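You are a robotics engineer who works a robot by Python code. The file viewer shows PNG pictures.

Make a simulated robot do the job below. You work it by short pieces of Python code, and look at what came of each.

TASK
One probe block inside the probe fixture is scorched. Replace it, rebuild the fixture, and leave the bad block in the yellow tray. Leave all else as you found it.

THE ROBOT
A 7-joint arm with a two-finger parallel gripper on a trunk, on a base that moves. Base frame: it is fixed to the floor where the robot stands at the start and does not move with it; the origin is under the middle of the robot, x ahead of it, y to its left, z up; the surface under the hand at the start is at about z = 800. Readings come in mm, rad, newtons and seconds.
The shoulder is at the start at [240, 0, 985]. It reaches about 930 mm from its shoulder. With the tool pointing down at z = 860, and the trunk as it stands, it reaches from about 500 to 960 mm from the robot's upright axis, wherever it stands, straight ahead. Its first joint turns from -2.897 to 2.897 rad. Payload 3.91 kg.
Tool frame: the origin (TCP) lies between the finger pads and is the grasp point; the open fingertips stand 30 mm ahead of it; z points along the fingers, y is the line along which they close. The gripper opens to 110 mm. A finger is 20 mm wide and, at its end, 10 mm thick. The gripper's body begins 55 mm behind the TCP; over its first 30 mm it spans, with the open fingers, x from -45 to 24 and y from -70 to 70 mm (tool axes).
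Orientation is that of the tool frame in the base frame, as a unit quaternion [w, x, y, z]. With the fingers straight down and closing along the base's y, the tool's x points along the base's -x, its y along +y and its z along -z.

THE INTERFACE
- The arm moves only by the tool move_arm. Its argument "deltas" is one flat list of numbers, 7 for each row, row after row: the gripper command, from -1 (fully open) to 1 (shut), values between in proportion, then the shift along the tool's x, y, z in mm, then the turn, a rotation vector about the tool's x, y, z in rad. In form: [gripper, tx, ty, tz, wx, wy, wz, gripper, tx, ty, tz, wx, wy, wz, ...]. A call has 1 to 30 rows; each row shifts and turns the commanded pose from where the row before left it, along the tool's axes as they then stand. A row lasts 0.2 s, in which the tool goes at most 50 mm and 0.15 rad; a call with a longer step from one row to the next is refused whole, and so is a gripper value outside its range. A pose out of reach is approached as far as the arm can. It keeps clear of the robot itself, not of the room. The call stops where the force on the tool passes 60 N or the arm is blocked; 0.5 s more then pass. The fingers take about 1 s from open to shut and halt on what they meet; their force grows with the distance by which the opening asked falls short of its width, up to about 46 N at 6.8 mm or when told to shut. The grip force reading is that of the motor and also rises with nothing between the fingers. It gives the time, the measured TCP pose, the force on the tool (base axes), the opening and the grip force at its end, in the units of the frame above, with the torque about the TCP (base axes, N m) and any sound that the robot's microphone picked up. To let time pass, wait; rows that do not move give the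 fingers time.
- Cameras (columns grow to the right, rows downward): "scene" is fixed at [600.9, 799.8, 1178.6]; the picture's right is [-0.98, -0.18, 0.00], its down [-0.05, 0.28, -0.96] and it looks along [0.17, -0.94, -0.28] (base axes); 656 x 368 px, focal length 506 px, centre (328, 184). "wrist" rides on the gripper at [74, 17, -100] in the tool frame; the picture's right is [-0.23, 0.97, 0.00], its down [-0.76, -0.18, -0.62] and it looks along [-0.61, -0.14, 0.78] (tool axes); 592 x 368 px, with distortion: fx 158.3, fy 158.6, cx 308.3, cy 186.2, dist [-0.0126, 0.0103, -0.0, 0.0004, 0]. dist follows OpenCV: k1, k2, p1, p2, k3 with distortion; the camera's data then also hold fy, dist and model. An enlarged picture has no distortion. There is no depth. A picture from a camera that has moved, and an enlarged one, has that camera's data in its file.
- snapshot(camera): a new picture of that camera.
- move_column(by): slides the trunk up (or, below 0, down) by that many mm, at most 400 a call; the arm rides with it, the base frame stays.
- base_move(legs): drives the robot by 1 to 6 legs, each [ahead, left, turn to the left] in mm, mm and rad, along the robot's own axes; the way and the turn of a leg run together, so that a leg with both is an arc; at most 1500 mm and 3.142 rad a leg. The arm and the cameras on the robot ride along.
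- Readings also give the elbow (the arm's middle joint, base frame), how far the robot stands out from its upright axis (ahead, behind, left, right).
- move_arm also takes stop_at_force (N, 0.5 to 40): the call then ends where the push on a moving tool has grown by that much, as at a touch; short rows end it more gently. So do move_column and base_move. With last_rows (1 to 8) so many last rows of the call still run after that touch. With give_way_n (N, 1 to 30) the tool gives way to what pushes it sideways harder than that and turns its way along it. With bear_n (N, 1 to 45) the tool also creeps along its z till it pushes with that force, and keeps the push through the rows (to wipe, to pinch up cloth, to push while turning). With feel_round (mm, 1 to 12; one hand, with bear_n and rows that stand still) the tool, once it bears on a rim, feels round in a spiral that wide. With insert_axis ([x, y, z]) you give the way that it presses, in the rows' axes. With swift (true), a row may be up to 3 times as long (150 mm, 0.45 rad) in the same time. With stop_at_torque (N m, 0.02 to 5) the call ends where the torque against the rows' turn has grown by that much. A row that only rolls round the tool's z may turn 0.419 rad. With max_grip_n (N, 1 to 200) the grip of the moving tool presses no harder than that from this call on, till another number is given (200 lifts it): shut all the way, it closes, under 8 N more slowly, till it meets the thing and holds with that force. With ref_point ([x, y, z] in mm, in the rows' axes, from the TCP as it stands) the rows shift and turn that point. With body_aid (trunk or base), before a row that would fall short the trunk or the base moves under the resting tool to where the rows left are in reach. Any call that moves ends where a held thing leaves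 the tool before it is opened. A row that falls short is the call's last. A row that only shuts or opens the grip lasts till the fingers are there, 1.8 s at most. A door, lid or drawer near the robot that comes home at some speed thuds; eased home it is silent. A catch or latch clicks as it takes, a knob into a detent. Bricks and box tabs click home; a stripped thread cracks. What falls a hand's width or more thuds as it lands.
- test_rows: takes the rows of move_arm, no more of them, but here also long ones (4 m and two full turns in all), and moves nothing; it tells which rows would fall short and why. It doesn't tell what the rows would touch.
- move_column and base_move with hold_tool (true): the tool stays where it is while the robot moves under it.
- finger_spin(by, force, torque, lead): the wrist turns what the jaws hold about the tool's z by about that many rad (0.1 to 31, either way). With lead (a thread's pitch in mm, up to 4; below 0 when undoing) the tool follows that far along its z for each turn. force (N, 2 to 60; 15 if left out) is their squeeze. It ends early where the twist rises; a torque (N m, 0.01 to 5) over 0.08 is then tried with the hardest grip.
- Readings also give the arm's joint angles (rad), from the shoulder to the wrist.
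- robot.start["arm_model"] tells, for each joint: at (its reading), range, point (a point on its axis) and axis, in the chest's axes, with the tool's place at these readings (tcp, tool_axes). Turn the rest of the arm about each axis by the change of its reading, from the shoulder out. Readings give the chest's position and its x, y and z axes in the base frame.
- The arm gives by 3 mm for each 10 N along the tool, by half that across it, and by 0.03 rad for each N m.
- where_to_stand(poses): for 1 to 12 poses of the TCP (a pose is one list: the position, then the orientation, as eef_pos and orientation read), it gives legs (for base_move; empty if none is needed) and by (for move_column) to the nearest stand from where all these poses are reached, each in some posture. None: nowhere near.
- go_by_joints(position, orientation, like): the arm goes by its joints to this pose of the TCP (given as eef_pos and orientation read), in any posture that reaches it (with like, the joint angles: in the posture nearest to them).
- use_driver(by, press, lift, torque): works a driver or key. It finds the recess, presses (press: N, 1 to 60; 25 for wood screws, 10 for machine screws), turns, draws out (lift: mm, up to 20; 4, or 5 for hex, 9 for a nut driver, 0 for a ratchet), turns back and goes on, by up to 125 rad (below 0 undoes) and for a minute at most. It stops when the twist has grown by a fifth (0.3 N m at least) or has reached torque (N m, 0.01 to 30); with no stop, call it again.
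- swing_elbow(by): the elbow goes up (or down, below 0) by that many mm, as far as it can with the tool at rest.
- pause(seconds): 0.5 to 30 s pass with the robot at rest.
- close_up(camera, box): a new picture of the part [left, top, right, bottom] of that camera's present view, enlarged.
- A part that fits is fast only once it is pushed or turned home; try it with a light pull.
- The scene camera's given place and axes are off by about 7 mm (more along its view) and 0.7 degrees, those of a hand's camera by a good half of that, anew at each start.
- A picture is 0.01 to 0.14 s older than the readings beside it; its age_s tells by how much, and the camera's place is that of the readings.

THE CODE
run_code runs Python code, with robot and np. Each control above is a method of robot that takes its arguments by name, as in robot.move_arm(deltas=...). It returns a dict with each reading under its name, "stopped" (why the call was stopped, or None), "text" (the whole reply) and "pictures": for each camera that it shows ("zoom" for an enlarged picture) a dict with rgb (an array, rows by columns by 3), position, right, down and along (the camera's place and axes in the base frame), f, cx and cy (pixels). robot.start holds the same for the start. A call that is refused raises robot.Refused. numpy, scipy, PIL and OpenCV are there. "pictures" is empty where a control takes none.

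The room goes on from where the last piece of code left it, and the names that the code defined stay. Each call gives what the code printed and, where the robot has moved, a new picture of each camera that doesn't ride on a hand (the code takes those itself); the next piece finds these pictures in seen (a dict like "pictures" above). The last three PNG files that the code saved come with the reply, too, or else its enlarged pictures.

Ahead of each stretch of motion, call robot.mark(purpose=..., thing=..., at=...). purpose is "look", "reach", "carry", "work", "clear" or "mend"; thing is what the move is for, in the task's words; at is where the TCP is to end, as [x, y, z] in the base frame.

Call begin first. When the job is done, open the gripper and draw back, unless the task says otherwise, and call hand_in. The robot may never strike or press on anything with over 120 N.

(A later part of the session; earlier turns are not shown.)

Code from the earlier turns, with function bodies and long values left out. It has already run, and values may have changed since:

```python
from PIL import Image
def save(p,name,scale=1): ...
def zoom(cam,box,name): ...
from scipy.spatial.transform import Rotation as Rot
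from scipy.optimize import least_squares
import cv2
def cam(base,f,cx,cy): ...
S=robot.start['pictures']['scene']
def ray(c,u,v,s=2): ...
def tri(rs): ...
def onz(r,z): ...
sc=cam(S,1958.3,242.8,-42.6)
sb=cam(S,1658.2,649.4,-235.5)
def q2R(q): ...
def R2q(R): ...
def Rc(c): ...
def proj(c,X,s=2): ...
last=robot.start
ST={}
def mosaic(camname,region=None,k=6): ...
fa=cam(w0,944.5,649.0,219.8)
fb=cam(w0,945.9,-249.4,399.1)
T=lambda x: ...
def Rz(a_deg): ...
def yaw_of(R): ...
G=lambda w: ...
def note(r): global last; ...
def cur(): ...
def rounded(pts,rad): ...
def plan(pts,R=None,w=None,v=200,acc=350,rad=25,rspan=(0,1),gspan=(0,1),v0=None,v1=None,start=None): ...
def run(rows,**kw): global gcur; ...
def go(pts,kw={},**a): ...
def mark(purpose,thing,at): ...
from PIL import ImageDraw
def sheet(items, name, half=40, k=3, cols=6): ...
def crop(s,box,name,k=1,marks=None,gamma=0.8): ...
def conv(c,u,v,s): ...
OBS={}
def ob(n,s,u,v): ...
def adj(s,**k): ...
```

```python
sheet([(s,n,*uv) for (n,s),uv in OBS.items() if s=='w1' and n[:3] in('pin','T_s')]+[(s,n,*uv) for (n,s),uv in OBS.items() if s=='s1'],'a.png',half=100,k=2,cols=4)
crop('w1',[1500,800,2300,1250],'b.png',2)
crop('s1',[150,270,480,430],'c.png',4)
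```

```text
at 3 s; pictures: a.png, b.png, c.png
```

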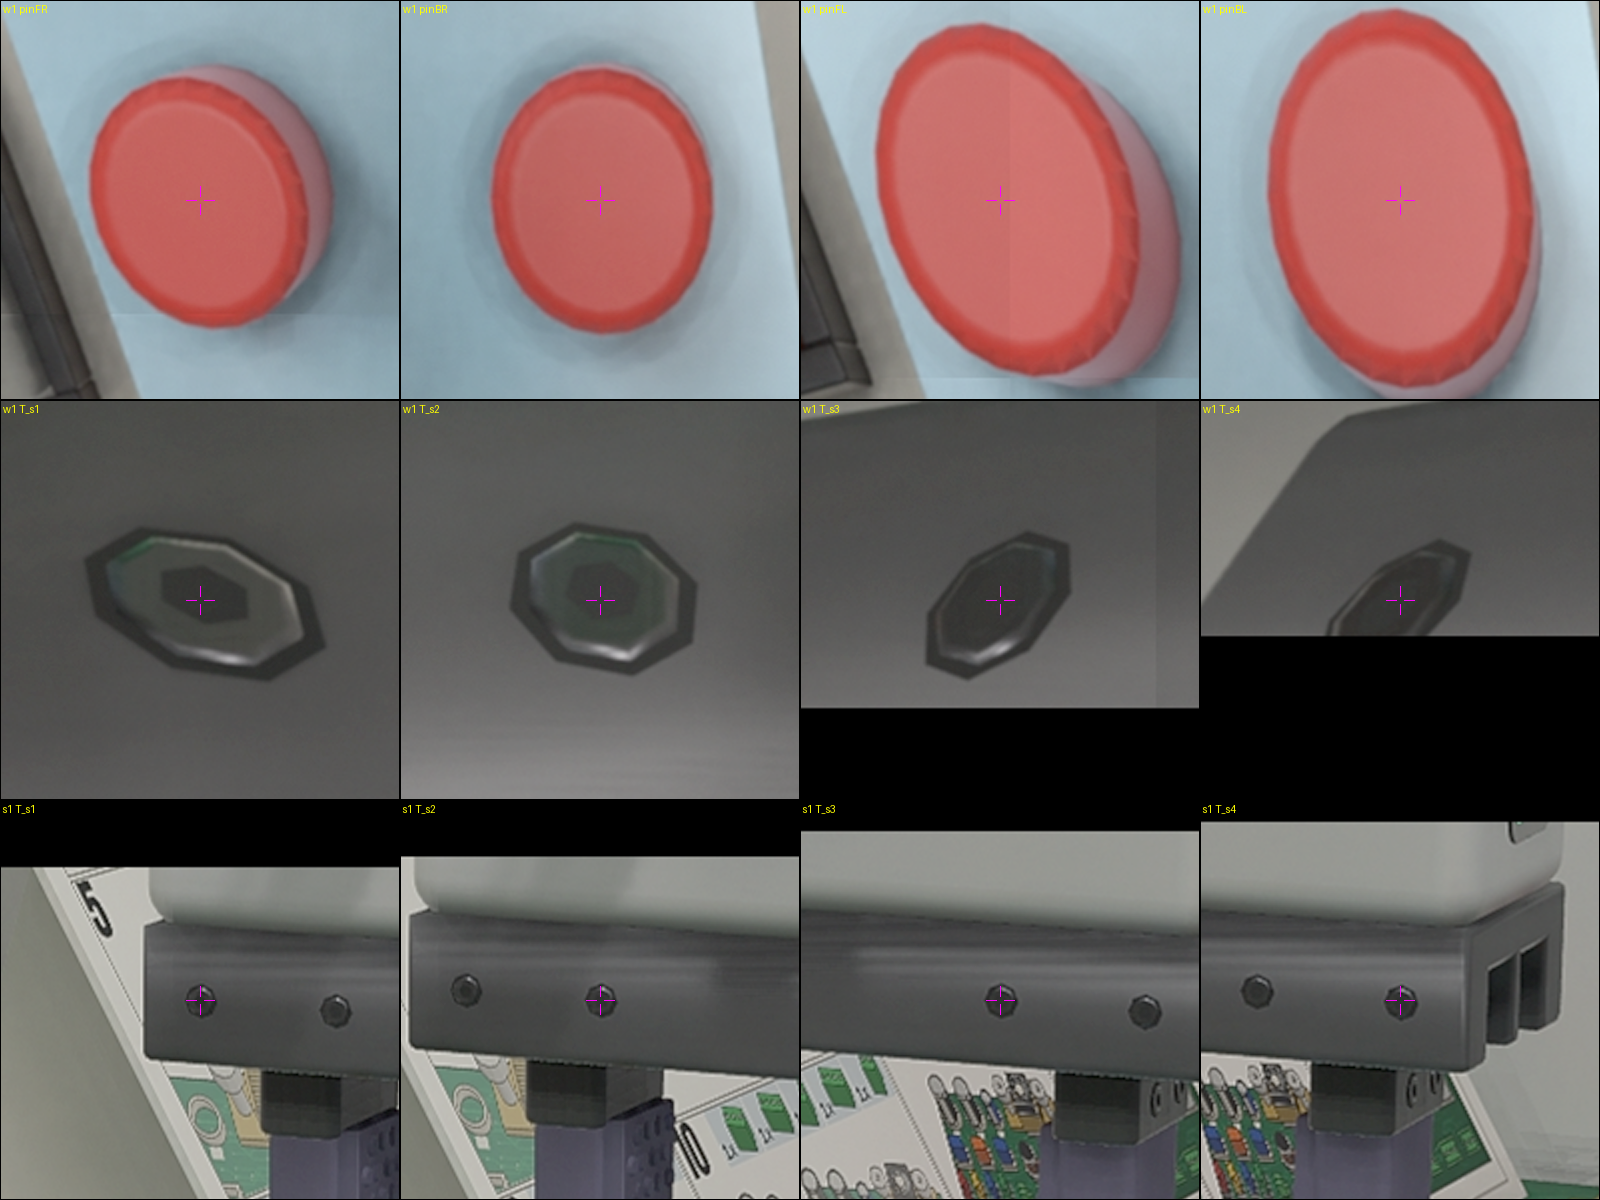

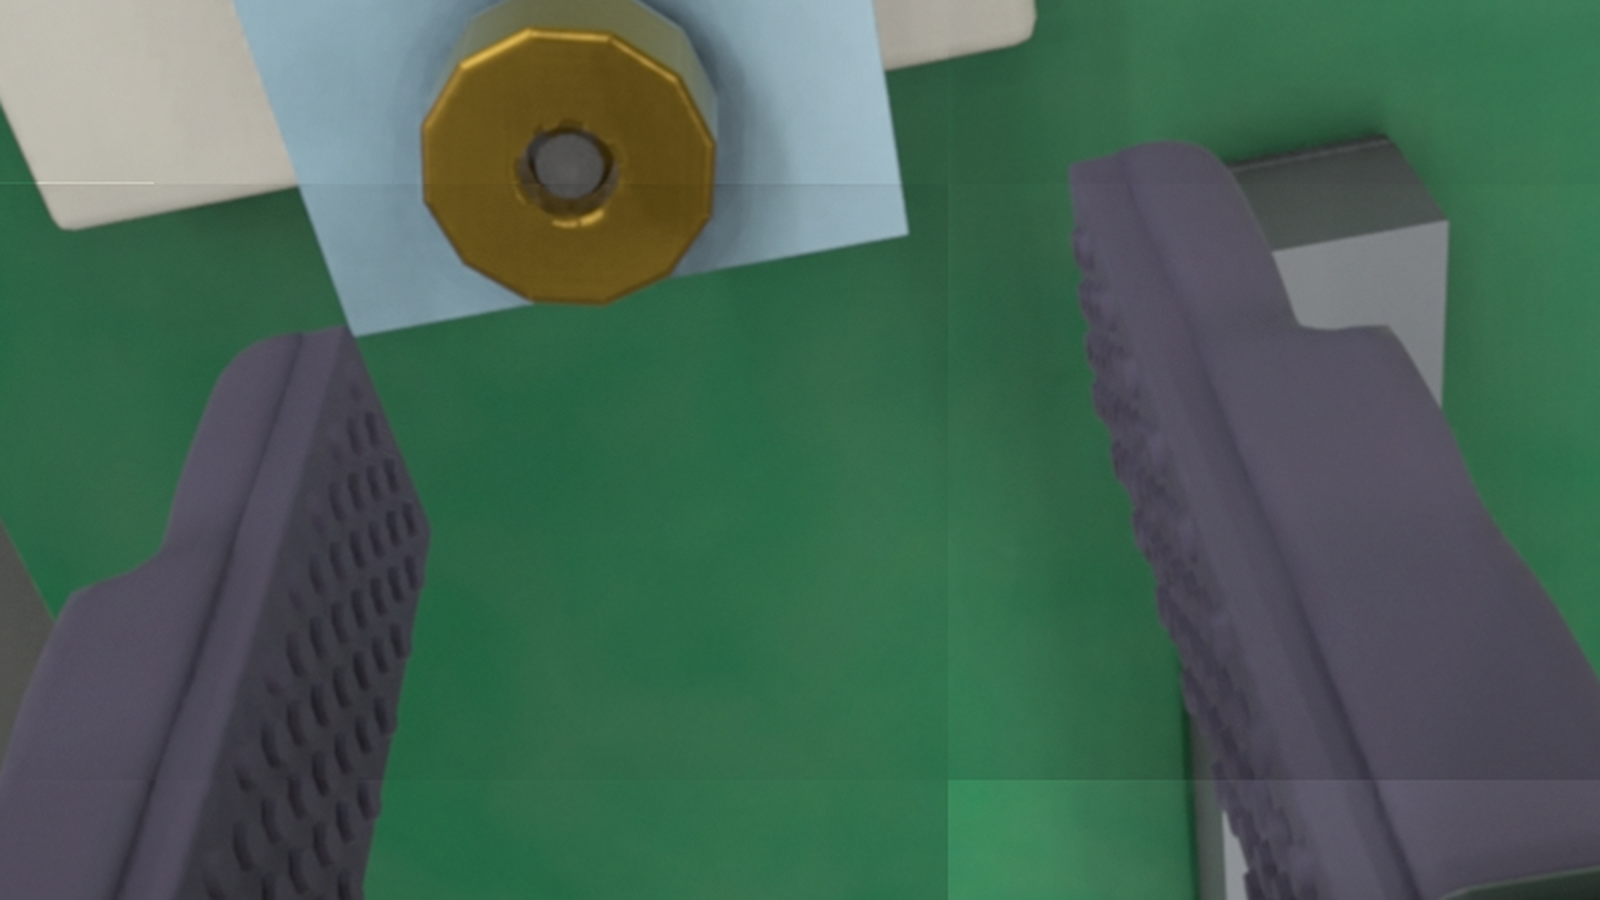

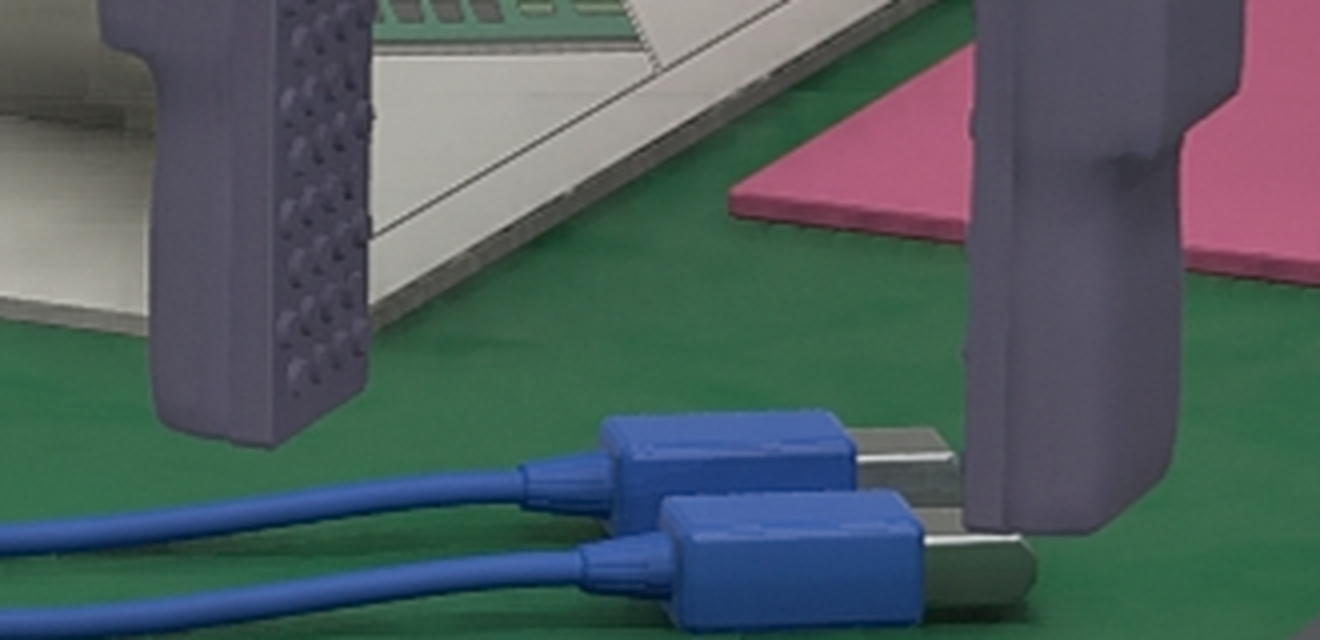

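```python
adj('w1',pinFR=(-1,3.9),pinBR=(.7,2.1),pinFL=(3,1.5),pinBL=(-.7,.3),T_s1=(2,-3),T_s2=(1.5,-4.5),T_s3=(-1.5,-2),T_s4=(-.5,-1))
adj('s1',T_s1=(.5,.5),T_s2=(.3,.5),T_s3=(.5,.5),T_s4=(.7,1))
ob('F+-','w1',1673,962);ob('F--','w1',1716,1066);ob('F++','w1',2034,882.5)
ob('F++','s1',218.25,382.25);ob('F-+','s1',242,368.25);ob('F+-','s1',391,402.25)
ob('F+-','w0',*conv(fa,593,209,'w0'));ob('F--','w0',*conv(fa,700,405,'w0'));ob('F++','w0',*conv(fb,294,237,'w0'));ob('F-+','w0',*conv(fb,290,482,'w0'))
M0R=ST['w0']['tR'].T@Rc(ST['w0']); U,_,Vt=np.linalg.svd(M0R); M0R=U@Vt
M0p=np.array([74.3,17.35,-100.45])
U,_,Vt=np.linalg.svd(Rc(S)); S0R=U@Vt; S0p=np.array(S['position'],float)
def toolpose(s):
    w=ST.get('w'+s[1:])
    if w is None: return ST[s]['tp'],ST[s]['tR']
    R=Rc(w)@M0R.T; U,_,Vt=np.linalg.svd(R); return w['tp'],U@Vt
rv=lambda x: Rot.from_rotvec(x).as_matrix()
PTS={}; CAL=dict(m=np.zeros(6),s=np.zeros(6),g=np.array([18,-68,32,58,10,1,30.]),d={})
SAMEZ=[['pinFR','pinBR','pinFL','pinBL'],['blueFR','blueBR','blueFL','blueBL'],['brownFR','brownFL','brownBL'],['nutR','nutL'],['pegFR','pegFL','pegBR','pegBL'],['pegplFR','pegplFL','pegplBL','pegplBR'],['bar3a','bar3b','bar5a']]
RECT=[('blueFR','blueFL','blueBL','blueBR'),('pinFR','pinFL','pinBL','pinBR')]
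SIGP={'0':3.0}; KNOWNZ={}
def tpose(s,C=None):
    C=C or CAL; p,R=TP[s] if s in TP else toolpose(s); d=C['d'].get(s[1:],np.zeros(6)); return p+d[:3],rv(d[3:]/1000)@R
TP={}
def cpose(s,C=None):
    C=C or CAL
    if s[0]=='s': return S0p+C['s'][:3],S0R@rv(C['s'][3:]/1000)
    p,R=tpose(s,C); return p+R@(M0p+C['m'][:3]),R@M0R@rv(C['m'][3:]/1000)
def pj(s,X,C=None,cp=None):
    p,R=cp or cpose(s,C); x=(np.array(X,float)-p)@R; c=ST[s]
    return np.stack([c['f']*x[...,0]/x[...,2]+c['cx'],c['f']*x[...,1]/x[...,2]+c['cy']],-1)
def ry(s,u,v):
    p,R=cpose(s); c=ST[s]; d=R@np.array([(u-c['cx'])/c['f'],(v-c['cy'])/c['f'],1]); return p,d/np.linalg.norm(d)
def toolpt(n,s,C):
    g=C['g']
    if n[0]=='T': return np.array([g[0],{'1':g[3],'2':g[2],'3':-g[2],'4':-g[3]}[n[-1]],g[1]])
    sx=1 if n[1]=='+' else -1; sy=1 if n[2]=='+' else -1
    return np.array([sx*g[4],sy*(ST[s]['width']/2+g[5]),g[6]])
def BA(verbose=True):
    global CAL
    for s in ST: TP[s]=toolpose(s)
    names=sorted({n for n,s in OBS if n[0] not in 'TF'}); sts=sorted({s[1:] for n,s in OBS})
    for n in names:
        if n not in PTS:
            rs=[ry(s,*uv) for (m,s),uv in OBS.items() if m==n]
            PTS[n]=tri(rs)[0] if len(rs)>1 else onz(rs[0],830)
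    def unpack(x):
        C=dict(m=x[:6],s=x[6:12],g=x[12:19],d={k:x[19+6*i:25+6*i] for i,k in enumerate(sts)})
        o=19+6*len(sts); return C,{n:x[o+3*i:o+3*i+3] for i,n in enumerate(names)}
    x0=np.r_[CAL['m'],CAL['s'],CAL['g'],np.concatenate([CAL['d'].get(k,np.zeros(6)) for k in sts]),np.concatenate([PTS[n] for n in names])]
    def res(x,rep=False):
        C,Pt=unpack(x); out=[]; used={s for n,s in OBS}; cps={s:cpose(s,C) for s in used}; tps={s:tpose(s,C) for s in used}
        for (n,s),uv in OBS.items():
            X=Pt[n] if n in Pt else tps[s][0]+tps[s][1]@toolpt(n,s,C)
            e=pj(s,X,C,cps[s])-uv; out+=list(e/(2.5 if n[0]=='F' else 1.5 if n[0]=='T' else 1.0))
            if rep and np.linalg.norm(e)>2: print('  res',n,s,e)
        out+=list(C['m'][:3]/4)+list(C['m'][3:]/8)+list(C['s'][:3]/8)+list(C['s'][3:]/12)
        out+=[(C['g'][6]-30)/1.0]
        for k,d in C['d'].items(): out+=list(d[:3]/SIGP.get(k,0.4))+list(d[3:]/1.5)
        for grp in SAMEZ:
            z=np.array([Pt[n][2] for n in grp if n in Pt]); out+=list((z-z.mean())/0.15) if len(z) else []
        for n,(z,sg) in KNOWNZ.items(): out.append((Pt[n][2]-z)/sg)
        for a,b,c,d in RECT:
            out+=list((Pt[a]+Pt[c]-Pt[b]-Pt[d])[:2]/0.4); out.append((np.linalg.norm(Pt[a]-Pt[c])-np.linalg.norm(Pt[b]-Pt[d]))/0.3)
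        for n in names: out.append((Pt[n][2]-830)/1000)
        return np.array(out)
    sol=least_squares(res,x0,loss='soft_l1',f_scale=2,x_scale='jac'); CAL,Pt=unpack(sol.x); PTS.update(Pt); res(sol.x,True)
    sd=np.sqrt(np.diag(np.linalg.pinv(sol.jac.T@sol.jac)))
    print('cost',sol.cost,len(sol.fun)-len(x0)); print('m',CAL['m'],sd[:6]); print('s',CAL['s'],sd[6:12]); print('g',CAL['g'])
    for k,d in CAL['d'].items(): print('d',k,d)
    o=19+6*len(sts)
    if verbose:
        for i,n in enumerate(names): print(n,PTS[n],sd[o+3*i:o+3*i+3])
BA()
```

```text
res T_s4 w1 [-1.63  1.85]
  res F++ w1 [ 2.5  -0.37]
  res F-+ s1 [-0.75 -2.07]
cost 12.768255877019467 98
m [-3.07 -2.33  4.2   7.85 -5.23  4.95] [0.65 0.23 1.31 2.74 1.92 1.37]
s [-5.94 -9.48  3.69  6.02  7.25 -3.75] [2.48 6.39 2.56 1.9  2.71 1.87]
g [ 23.62 -64.52  25.37  46.19   9.77   1.    29.82]
d 0 [-0.47  1.47  1.27  0.76 -0.17 -1.64]
d 1 [ 0.02 -0.   -0.03  0.45 -0.11  1.48]
bar3a [ 818.87 -115.5   830.  ] [227.4  267.39 577.35]
bar3b [ 816.57 -124.08  830.  ] [221.83 288.15 577.35]
bar5a [ 798.6 -225.   830. ] [178.36 532.38 577.35]
blueBL [758.54 113.3  893.64] [0.79 1.43 1.29]
blueBR [703.96 -90.96 893.64] [0.48 0.62 1.29]
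blueFL [702.63 128.29 893.62] [0.62 1.5  1.29]
blueFR [647.88 -75.84 893.65] [0.6  0.58 1.29]
brownBL [758.36 112.82 855.08] [0.83 1.63 1.46]
brownFL [702.72 128.06 855.05] [0.64 1.5  1.45]
brownFR [648.36 -75.64 855.12] [0.63 0.65 1.46]
nutL [725.31 101.62 909.78] [0.69 1.81 1.27]
nutR [681.26 -63.96 909.78] [0.47 0.55 1.26]
pegBL [840.72 242.17 813.02] [1.44 2.38 1.72]
pegBR [826.76 188.24 813.02] [1.3  2.03 1.72]
pegFL [787.63 255.92 813.03] [1.13 2.42 1.71]
pegFR [773.43 202.58 813.01] [0.98 2.03 1.71]
pegplBL [876.87 263.64 802.85] [1.72 2.57 1.76]
pegplBR [847.31 151.94 802.85] [1.42 1.87 1.76]
pegplFL [766.74 292.79 802.85] [1.16 2.73 1.76]
pegplFR [737.16 181.87 802.85] [0.82 1.88 1.75]
pinBL [721.15  22.12 906.07] [0.5  0.78 1.25]
pinBR [711.71 -12.83 906.13] [0.46 0.61 1.25]
pinFL [690.14  30.48 906.04] [0.48 0.83 1.25]
pinFR [680.63  -4.52 906.1 ] [0.47 0.65 1.25]
at 3 s; pictures: none, as the robot has not moved
```

```python
A=-15.0; RW=Rz(A)
tgt=[681.3,-64.0,946]
mark('reach','right nut of the probe fixture',[681.3,-64,927])
go([[682,-64.4,960],tgt],R=RW,w=38,v=100)
ST['w2']=mosaic('wrist',[200,0,480,240])
ST['s2']=mosaic('scene',[305,135,415,235])
c=ST['w2']; print(c['tR'].T@(c['position']-c['tp']))
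def predict(s,names): 
    TP[s]=toolpose(s); p,R=tpose(s)
    return {n:pj(s,PTS[n] if n in PTS else p+R@toolpt(n,s,CAL)) for n in names}
def check(lst,name='a.png',**k):
    global PRED
    PRED={}
    for s,names in lst:
        for n,uv in predict(s,names).items(): PRED[(n,s)]=uv
    sheet([(s,n,*uv) for (n,s),uv in PRED.items()],name,**k)
def take(s,**k):
    for n,d in k.items():
        n=n.replace('Fpp','F++').replace('Fpm','F+-').replace('Fmp','F-+').replace('Fmm','F--')
        OBS[(n,s)]=PRED[(n,s)]+np.array(d,float)
check([('w2',['nutR','blueBR','blueFR','F+-','F--','F++']),('s2',['T_s1','T_s2','T_s3','T_s4','F++','F+-'])])
check_=PRED
crop('w2',[0,0,1680,1440],'b.png',0.8,marks=list(predict('w2',['pinFR','pinBR','pinFL','pinBL','bar3a','bar3b']).values()))
```

```text
t 4.1 p [681.6, -64.2, 946.1] yaw -14.95 tilt [ 0.32 -0.04] F [0.1, 0.6, -0.7] T [-0.01, 0.04, -0.02] w 38.0 gf 0.0 q7 -0.534 stop None {"joints allow a turn about the tool's z of": [1.222, -2.443]}
[  74.07   16.41 -101.16]
at 4 s; pictures: scene, a.png, b.png
```

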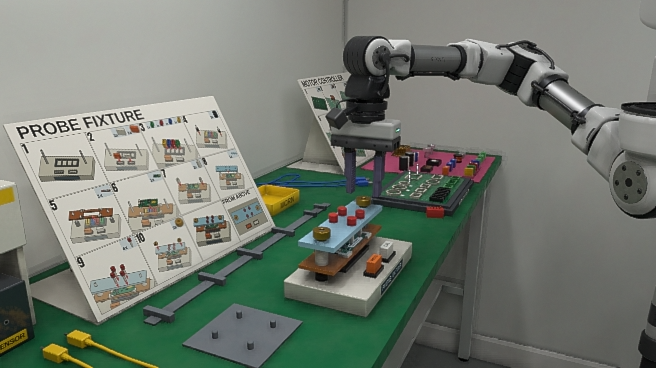

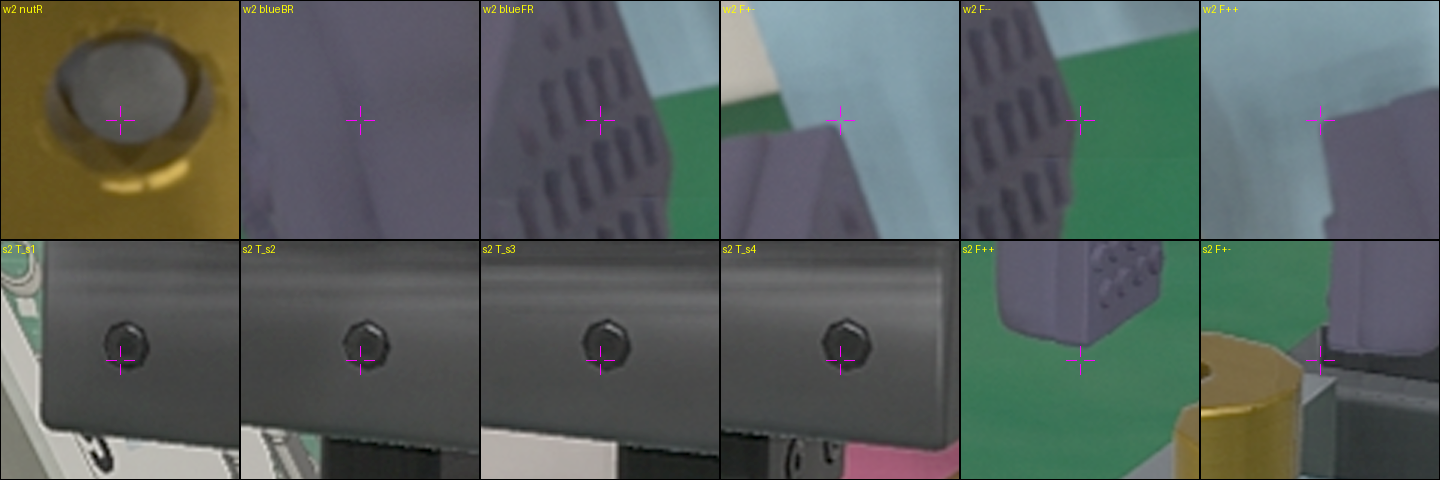

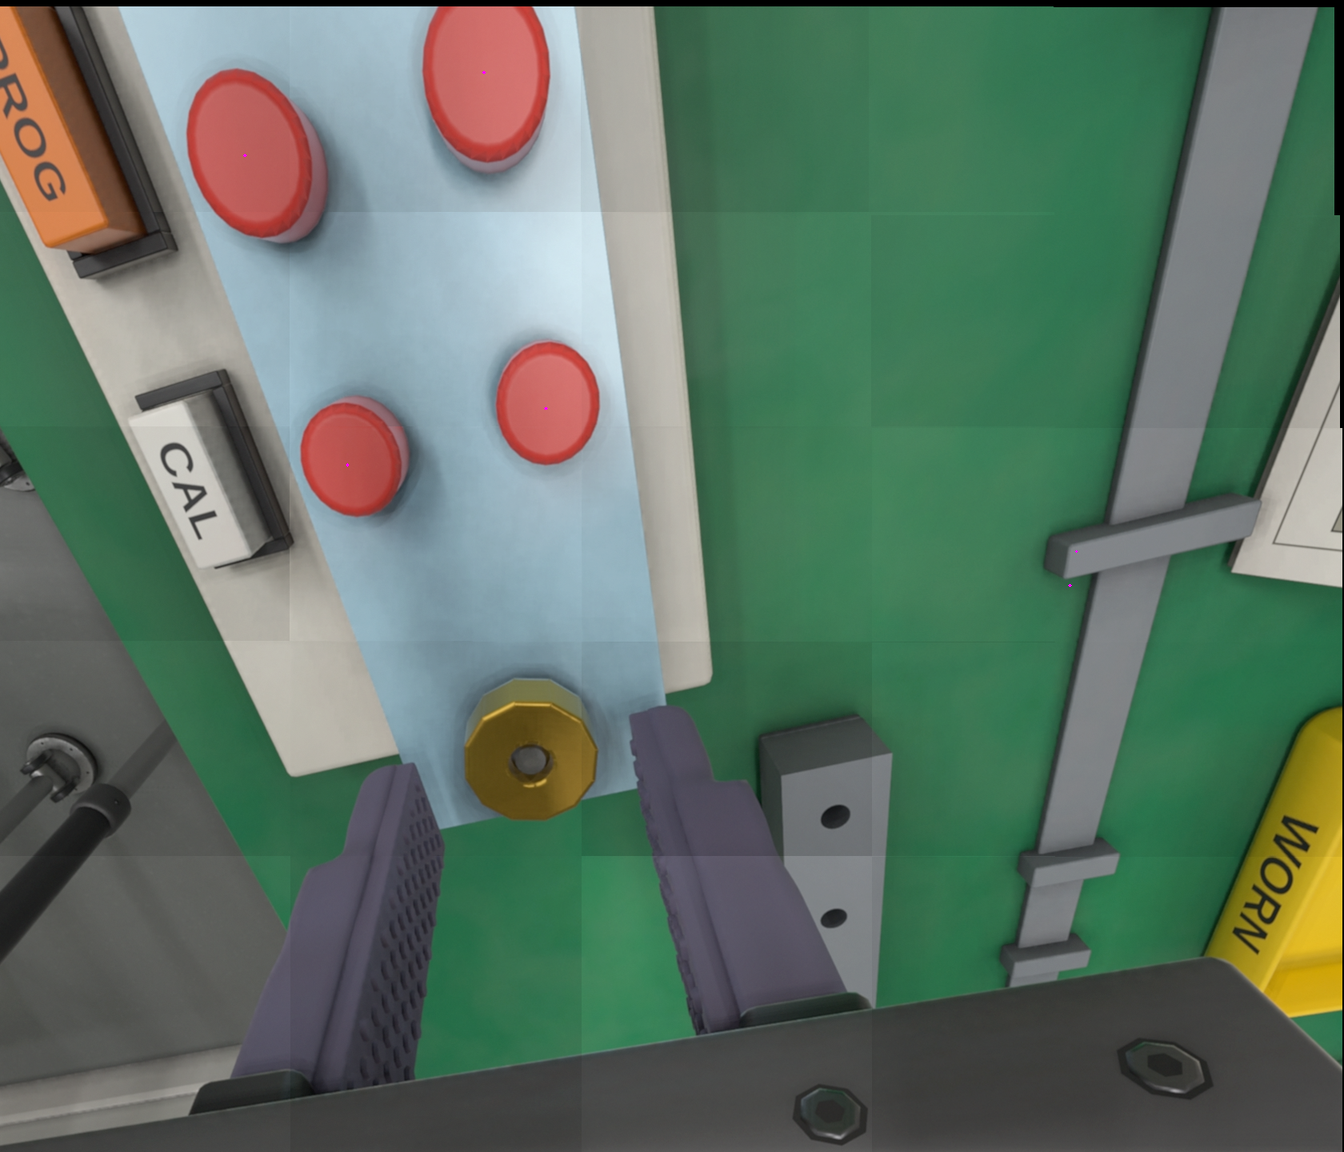

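```python
r=note(robot.pause(seconds=0.5)); print(r['text'])
p=robot.close_up(camera='wrist',box=[200,150,298.67,211.33])['pictures']['zoom']
print(p['position'],ST['w2']['position'],p['along'].round(4).tolist(),ST['w2']['along'].round(4).tolist())
for s in('w0','w1','w2'):
    c=ST[s]; R=toolpose(s)[1]; print(s,c['position']-R@M0p,c['tp'],Rot.from_matrix(R@c['tR'].T).as_rotvec()*1000)
```

```text
t 4.6 p [681.6, -64.2, 946.4] yaw -14.95 tilt [0.25 0.05] F [0.1, -0.7, 0.1] T [-0.01, 0.01, -0.03] w 38.0 gf 0.0 q7 -0.536 stop None {'mean force': [0.03, 0.04, -0.19]}
t: 4.6
eef_pos: [681.6, -64.2, 946.4]
orientation: [0.001, 0.793, 0.609, 0.002]
ft_force: [0.1, -0.7, 0.1]
mean force: [0.03, 0.04, -0.19]
ft_torque: [-0.01, 0.01, -0.03]
width: 38.0
grasp_force: 0.0
joint angles: [1.171, 1.948, -1.386, 1.904, -1.159, 1.607, -0.536]
elbow: [399.9, -293.1, 1125.9]
trunk travel left (down, up): [-500.0, 182.0]
robot x, y, heading: [-4.0, -0.6, 0.0]
stands out: [741.0, 340.0, 340.0, 369.0]
chest position: [139.9, 0.2, 984.1]
chest axes: [[1.0, 0.0, 0.0], [0.0, 1.0, 0.0], [0.0, 0.0, 1.0]]
[ 716.1    3.2 1047.7] [ 716.     3.2 1047.4] [-0.2881, -0.5489, -0.7847] [-0.288, -0.5495, -0.7843]
w0 [669.6   17.45 994.65] [667.   14.9 993.9] [-0.  0.  0.]
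w1 [693.93 -70.74 972.33] [693.7 -70.7 972.3] [-0.54 -1.92  0.51]
w2 [680.92 -63.95 946.55] [681.6 -64.2 946.1] [ 2.33 -2.68  0.26]
at 5 s; pictures: scene, 149_zoom.png
```

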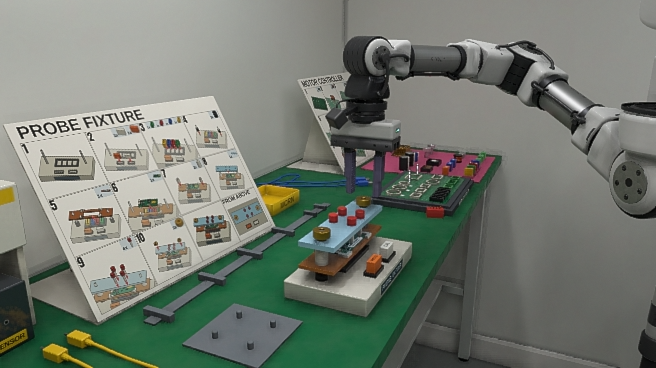

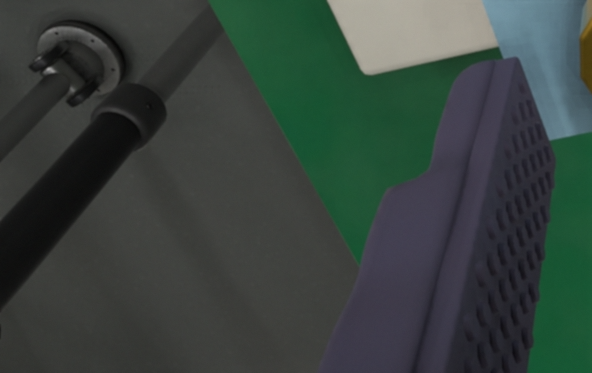

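```python
take('w2',nutR=(2.6,-5.8),Fpm=(-2.3,1),Fmm=(-.7,0),Fpp=(-.3,.7))
take('s2',T_s1=(2.2,-5),T_s2=(2.2,-5),T_s3=(2.3,-5.3),T_s4=(2.3,-5),Fpp=(2,-4.7),Fpm=(2.7,-3))
for n,(u,v) in dict(pinFR=(350,461.3),pinBR=(548,404.8),pinFL=(250.5,155.5),bar3a=(1069,546),bar3b=(1064,578),bar5a=(1033,868),holdBL=(892,754),holdFL=(782,774),hole0=(835,816.5),hole1=(833.5,918)).items(): ob(n,'w2',u/.8,v/.8)
ob('holdBL','w1',1500+1449/2,800+221/2)
for n,(u,v) in dict(hole0=(690,539),hole1=(623,538.5),hole2=(556,537),hole3=(488,536),holdFR=(444,514),holdBR=(475,556)).items(): ob(n,'w0',2*u,2*v)
for n,(u,v) in dict(bar3a=(217,279),bar3b=(229,273),bar5a=(390,144)).items(): ob(n,'s0',*conv(sc,u,v,'s0'))
L=[(s,n,*uv) for (n,s),uv in OBS.items() if n[:3] in('bar','hol')]
sheet(L,'a.png')
sheet([(s,n,*uv) for (n,s),uv in OBS.items() if s=='w2' and n[:3]=='pin'],'b.png',half=120,k=2,cols=3)
```

```text
at 5 s; pictures: a.png, b.png
```

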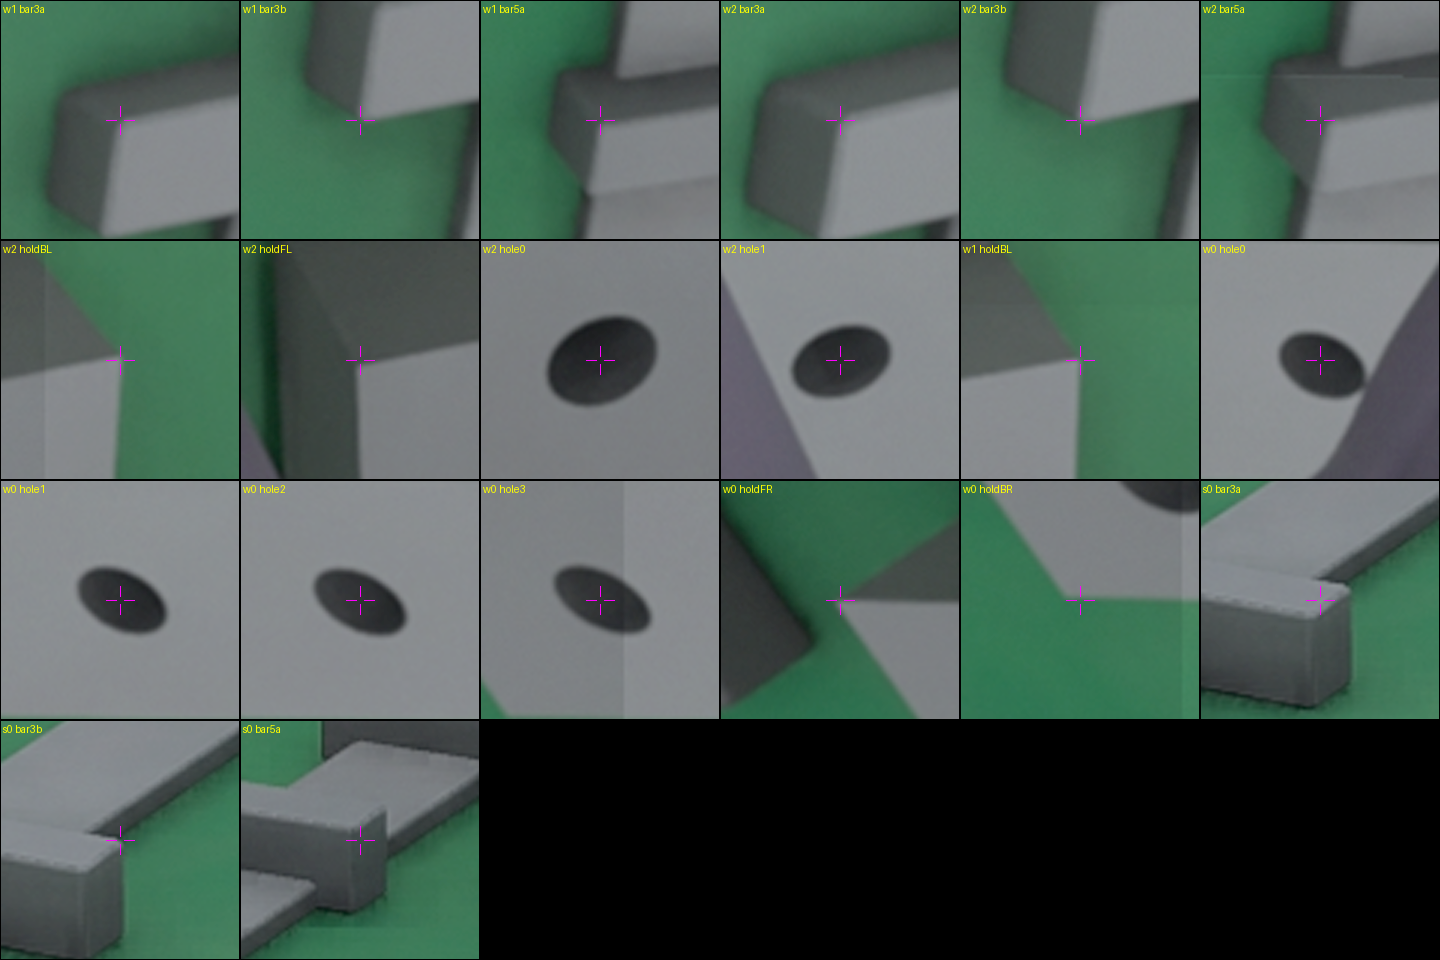

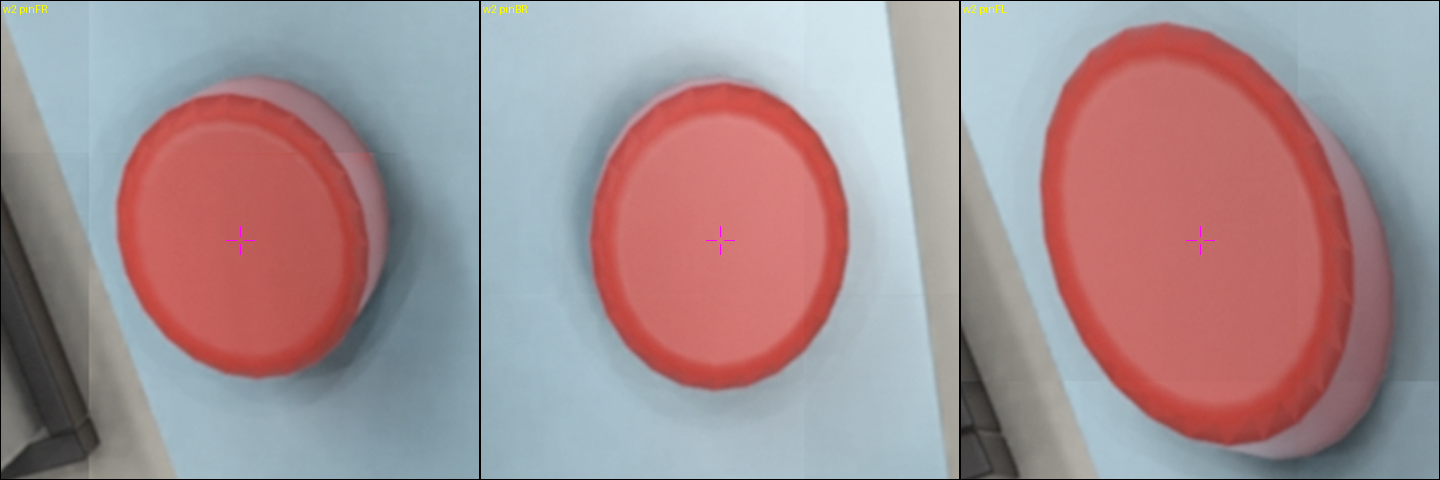

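```python
adj('w2',pinFR=(-.5,.5),pinBR=(0,.6),pinFL=(-2.7,.7),bar3b=(0,1.3),bar5a=(1.7,.3),holdBL=(.5,-2),holdFL=(-.7,1.3),hole0=(.5,.3),hole1=(.3,.5))
adj('w1',holdBL=(0,-.7),bar3b=(0,.7))
adj('w0',hole0=(.7,1.7),hole1=(.7,.2),hole2=(0,.5),hole3=(.8,-.2),holdFR=(-1,0),holdBR=(-5,-1))
adj('s0',bar3a=(-2,4),bar3b=(1,.5),bar5a=(-2.5,-4.3))
SAMEZ.append(['hole0','hole1','hole2','hole3','holdFR','holdBR','holdBL','holdFL'])
SIGP.update({'0':1.5,'1':0.7,'2':0.7})
BA()
p,R=tpose('w2'); print('nut in tool',R.T@(PTS['nutR']-p))
```

```text
res T_s4 w1 [-1.83  2.02]
  res F++ w1 [ 2.68 -0.23]
  res F-+ s1 [-1.06 -2.13]
cost 19.430162859633356 150
m [-2.92 -2.35  4.07  7.52 -4.72  4.98] [0.52 0.19 1.2  2.25 1.51 1.34]
s [-5.97 -9.65  3.44  5.5   6.85 -4.3 ] [2.08 5.2  2.29 1.62 2.3  1.43]
g [ 23.72 -64.65  25.38  46.23   9.77   1.08  29.82]
d 0 [-0.18  1.39  0.46  0.46 -0.09 -1.25]
d 1 [ 0.32 -0.06 -0.74  0.24 -0.36  3.4 ]
d 2 [-0.23 -0.15  0.57  0.09  0.17 -1.32]
bar3a [ 826.68 -123.95  810.88] [1.03 0.93 1.59]
bar3b [ 824.49 -133.25  810.82] [1.02 0.97 1.6 ]
bar5a [ 805.21 -242.34  810.88] [1.   1.64 1.6 ]
blueBL [758.74 113.31 892.97] [0.8  1.19 1.25]
blueBR [704.34 -91.03 892.96] [0.54 0.64 1.25]
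blueFL [702.79 128.28 892.96] [0.65 1.23 1.25]
blueFR [648.2  -75.96 892.97] [0.58 0.59 1.25]
brownBL [758.53 112.86 854.44] [0.83 1.41 1.36]
brownFL [702.88 128.05 854.41] [0.66 1.23 1.35]
brownFR [648.64 -75.67 854.47] [0.61 0.66 1.36]
holdBL [ 763.63 -153.29  829.6 ] [0.8  1.13 1.88]
holdBR [ 718.41 -322.94  829.6 ] [0.94 2.41 1.88]
holdFL [ 730.91 -144.31  829.6 ] [0.68 1.11 1.88]
holdFR [ 685.41 -313.61  829.6 ] [0.87 2.35 1.88]
hole0 [ 742.05 -168.23  829.6 ] [0.75 1.24 1.88]
hole1 [ 730.39 -211.8   829.6 ] [0.75 1.53 1.88]
hole2 [ 718.69 -255.38  829.6 ] [0.86 1.92 1.88]
hole3 [ 706.99 -298.96  829.6 ] [0.88 2.24 1.88]
nutL [725.56 101.37 909.05] [0.72 1.61 1.25]
nutR [681.58 -64.04 909.05] [0.51 0.56 1.23]
pegBL [840.79 242.29 812.41] [1.33 1.96 1.54]
pegBR [826.86 188.39 812.41] [1.2  1.69 1.54]
pegFL [787.71 255.98 812.42] [1.08 1.97 1.53]
pegFR [773.54 202.63 812.39] [0.96 1.66 1.53]
pegplBL [876.93 263.79 802.23] [1.55 2.11 1.57]
pegplBR [847.41 152.13 802.23] [1.29 1.58 1.57]
pegplFL [766.81 292.85 802.23] [1.13 2.23 1.57]
pegplFR [737.28 181.88 802.23] [0.82 1.54 1.56]
pinBL [721.35  22.17 905.45] [0.56 0.69 1.22]
pinBR [712.   -12.82 905.49] [0.53 0.58 1.22]
pinFL [690.27  30.44 905.43] [0.52 0.71 1.22]
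pinFR [680.84  -4.51 905.48] [0.51 0.59 1.22]
nut in tool [ 0.22 -0.15 37.62]
at 5 s; pictures: none, as the robot has not moved
```

```python
p,_=cur()
go([[681.6,-64.1,926.0]],R=RW,w=34,v=60)
mark('work','right nut of the probe fixture',[681.6,-64.1,927.5])
r=note(robot.finger_spin(by=-6.28,lead=-1.25,force=15)); print(r['text'])
z=zoom('scene',[335,170,395,215],'a.png'); save(z,'a.png',2)
```

```text
t 5.8 p [680.1, -63.9, 925.5] yaw -14.86 tilt [0.09 0.07] F [-0.3, -0.1, 0.2] T [-0.01, -0.03, 0.01] w 48.4 gf 0.1 q7 -0.522 stop None {"joints allow a turn about the tool's z of": [3.491, -2.443]}
t 43.2 p [680.1, -64.4, 926.5] yaw -15.21 tilt [ 0.23 -0.11] F [-0.1, -1.0, 1.6] T [0.01, -0.01, 0.0] w 41.2 gf 0.1 q7 -0.429 stop None {'mean force': [0.11, -0.21, -0.25], 'fingers rolled': -6.283, 'strokes': 4}
t: 43.2
eef_pos: [680.1, -64.4, 926.5]
orientation: [0.002, 0.794, 0.607, 0.001]
ft_force: [-0.1, -1.0, 1.6]
mean force: [0.11, -0.21, -0.25]
ft_torque: [0.01, -0.01, 0.0]
width: 41.2
grasp_force: 0.1
joint angles: [1.093, 1.616, -1.222, 1.932, -1.401, 1.876, -0.429]
elbow: [435.8, -304.9, 1015.8]
trunk travel left (down, up): [-504.0, 179.0]
robot x, y, heading: [-4.0, -0.6, 0.0]
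stands out: [741.0, 340.0, 340.0, 375.0]
chest position: [140.1, -1.1, 988.1]
chest axes: [[1.0, 0.0, 0.0], [0.0, 1.0, 0.0], [0.0, 0.0, 1.0]]
fingers rolled: -6.283
strokes: 4
a.png (368, 656, 3) {'position': array([ 600.9,  799.8, 1178.6]), 'right': array([-0.98, -0.18,  0.  ]), 'down': array([-0.05,  0.28, -0.96]), 'along': array([ 0.17, -0.94, -0.28]), 'f': 4134.2, 'cx': 25.4, 'cy': 114.5, 'age_s': 0.07}
at 43 s; pictures: scene, a.png
```

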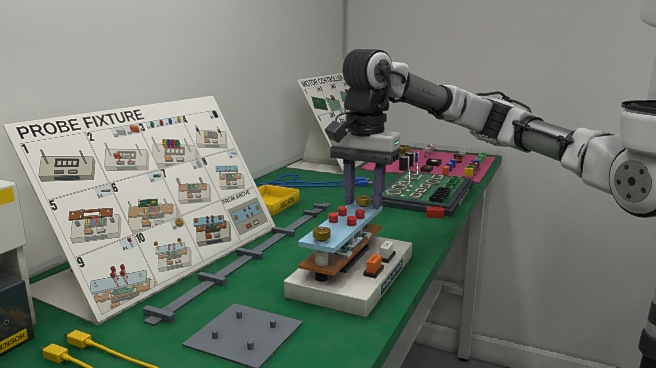

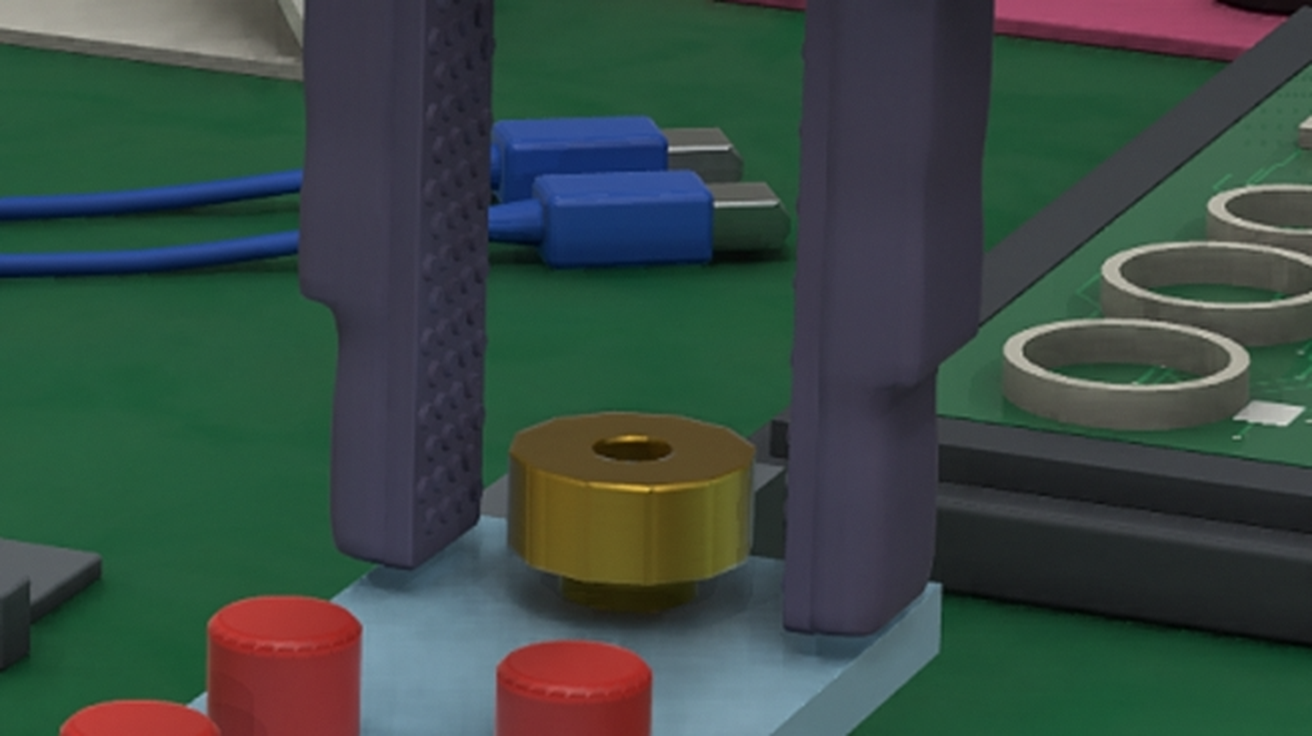

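```python
def zst(camname,box,s):
    p=robot.close_up(camera=camname,box=[float(b) for b in box])['pictures']['zoom']
    c=cam(p,p['f'],p['cx'],p['cy']); c['rgb']=p['rgb']; c['tp']=np.array(last['eef_pos']); c['tR']=q2R(last['orientation']); c['width']=last['width']; ST[s]=c; TP.pop(s,None); return c
ST['s3']=cam(S,4134.2,25.4,114.5); ST['s3'].update(tp=np.array(last['eef_pos']),tR=q2R(last['orientation']),width=last['width'])
def onvert(r,xy):
    p,d=r; t=((np.array(xy)-p[:2])@d[:2])/(d[:2]@d[:2]); X=p+t*d; return X
print(onvert(ry('s3',632/2,447.5/2),PTS['nutR'][:2]),PTS['nutR'])
p,R=cur()
for n,uv in(('F++',(414,571)),('F+-',(783,631))): print(n,pj('s3',p+R@toolpt(n,'s3',CAL))*2,uv)
```

```text
[681.52 -64.05 910.35] [681.58 -64.04 909.05]
F++ [423.   563.24] (414, 571)
F+- [796.7  621.87] (783, 631)
at 43 s; pictures: none, as the robot has not moved
```

```python
mark('work','right nut of the probe fixture',[681.6,-64.1,934])
r=note(robot.finger_spin(by=-31,lead=-1.25,force=15)); print(r['text'])
c=zst('scene',[335,165,395,210],'s4'); save(c,'a.png',2)
```

```text
t 104.6 p [680.8, -64.4, 930.6] yaw 105.74 tilt [0.78 0.22] F [-0.1, 0.3, -0.5] T [0.0, 0.0, 0.02] w 41.2 gf 0.1 q7 -2.552 stop None {'mean force': [-0.07, -0.3, 0.28], 'fingers rolled': -14.661, 'strokes': 6}
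t: 104.6
eef_pos: [680.8, -64.4, 930.6]
orientation: [0.007, -0.137, 0.991, 0.001]
ft_force: [-0.1, 0.3, -0.5]
mean force: [-0.07, -0.3, 0.28]
ft_torque: [0.0, 0.0, 0.02]
width: 41.2
grasp_force: 0.1
joint angles: [1.108, 1.663, -1.239, 1.932, -1.37, 1.834, -2.552]
elbow: [431.0, -305.8, 1031.9]
trunk travel left (down, up): [-502.0, 180.0]
robot x, y, heading: [-4.0, -0.6, 0.0]
stands out: [731.0, 340.0, 340.0, 374.0]
chest position: [141.0, 0.2, 986.1]
chest axes: [[1.0, 0.0, 0.0], [0.0, 1.0, 0.0], [0.0, 0.0, 1.0]]
fingers rolled: -14.661
strokes: 6
at 105 s; pictures: scene, a.png
```

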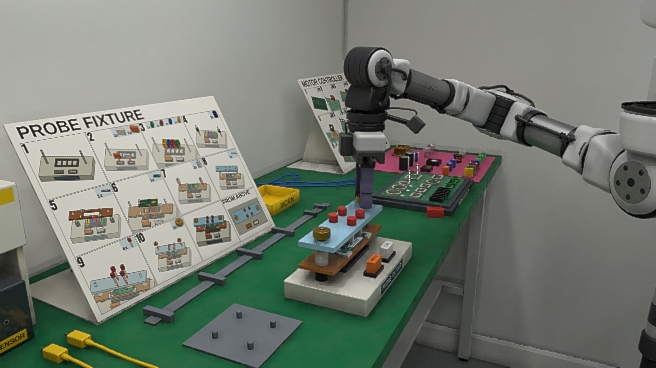

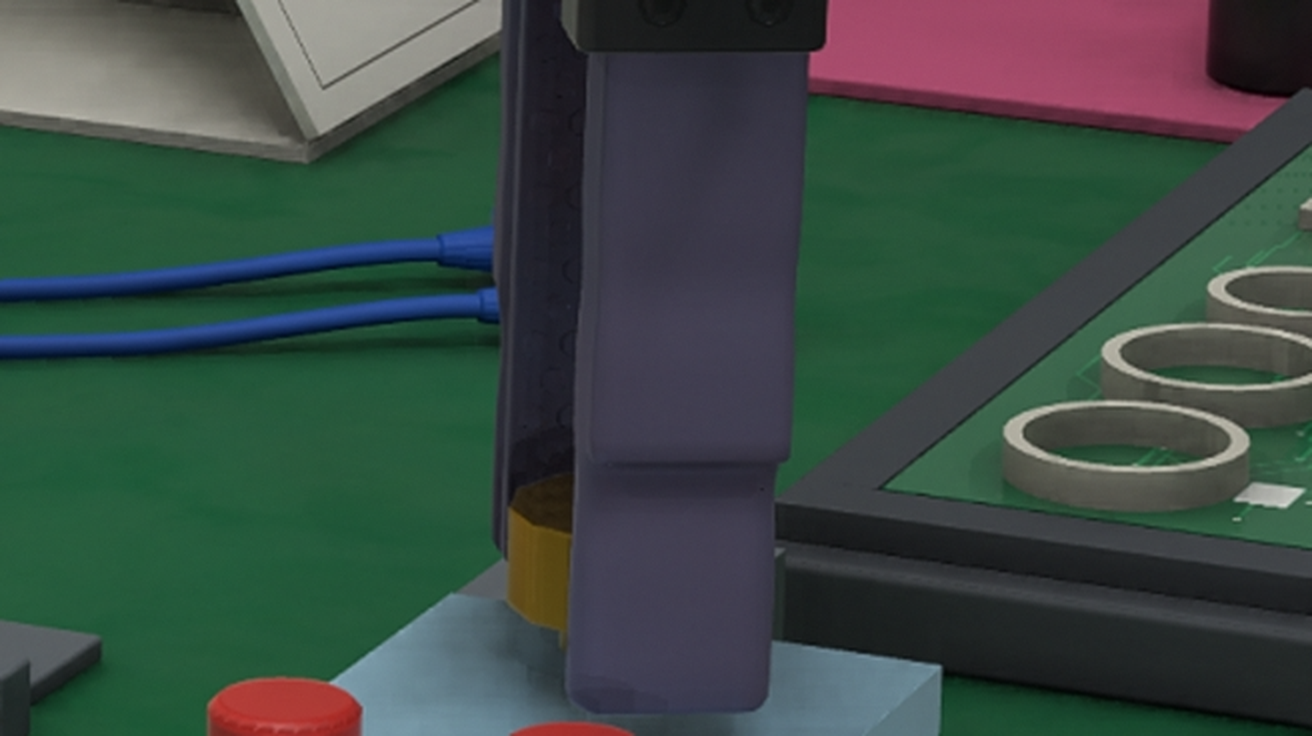

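```python
r=note(robot.finger_spin(by=-31,lead=-1.25,force=15)); print(r['text'][-400:])
c=zst('scene',[335,165,395,210],'s4'); save(c,'a.png',2)
c=zst('wrist',[250,130,370,205],'wt'); save(c,'b.png',2)
```

```text
t 174.2 p [681.0, -63.3, 936.6] yaw 0.16 tilt [0.24 0.24] F [-0.1, -0.4, -0.2] T [0.03, 0.01, 0.02] w 26.0 gf 12.0 q7 -0.738 stop it has come off its thread and is still held {'fingers rolled': -11.781, 'strokes': 6}
s: [1.138, 1.782, -1.311, 1.92, -1.278, 1.73, -0.738]
elbow: [417.8, -304.3, 1073.4]
trunk travel left (down, up): [-503.0, 179.0]
robot x, y, heading: [-4.0, -0.6, 0.0]
stands out: [737.0, 340.0, 340.0, 373.0]
chest position: [140.7, -0.3, 987.7]
chest axes: [[1.0, 0.0, 0.0], [0.0, 1.0, 0.0], [0.0, 0.0, 1.0]]
fingers rolled: -11.781
strokes: 6
stopped: it has come off its thread and is still held
at 174 s; pictures: scene, a.png, b.png
```

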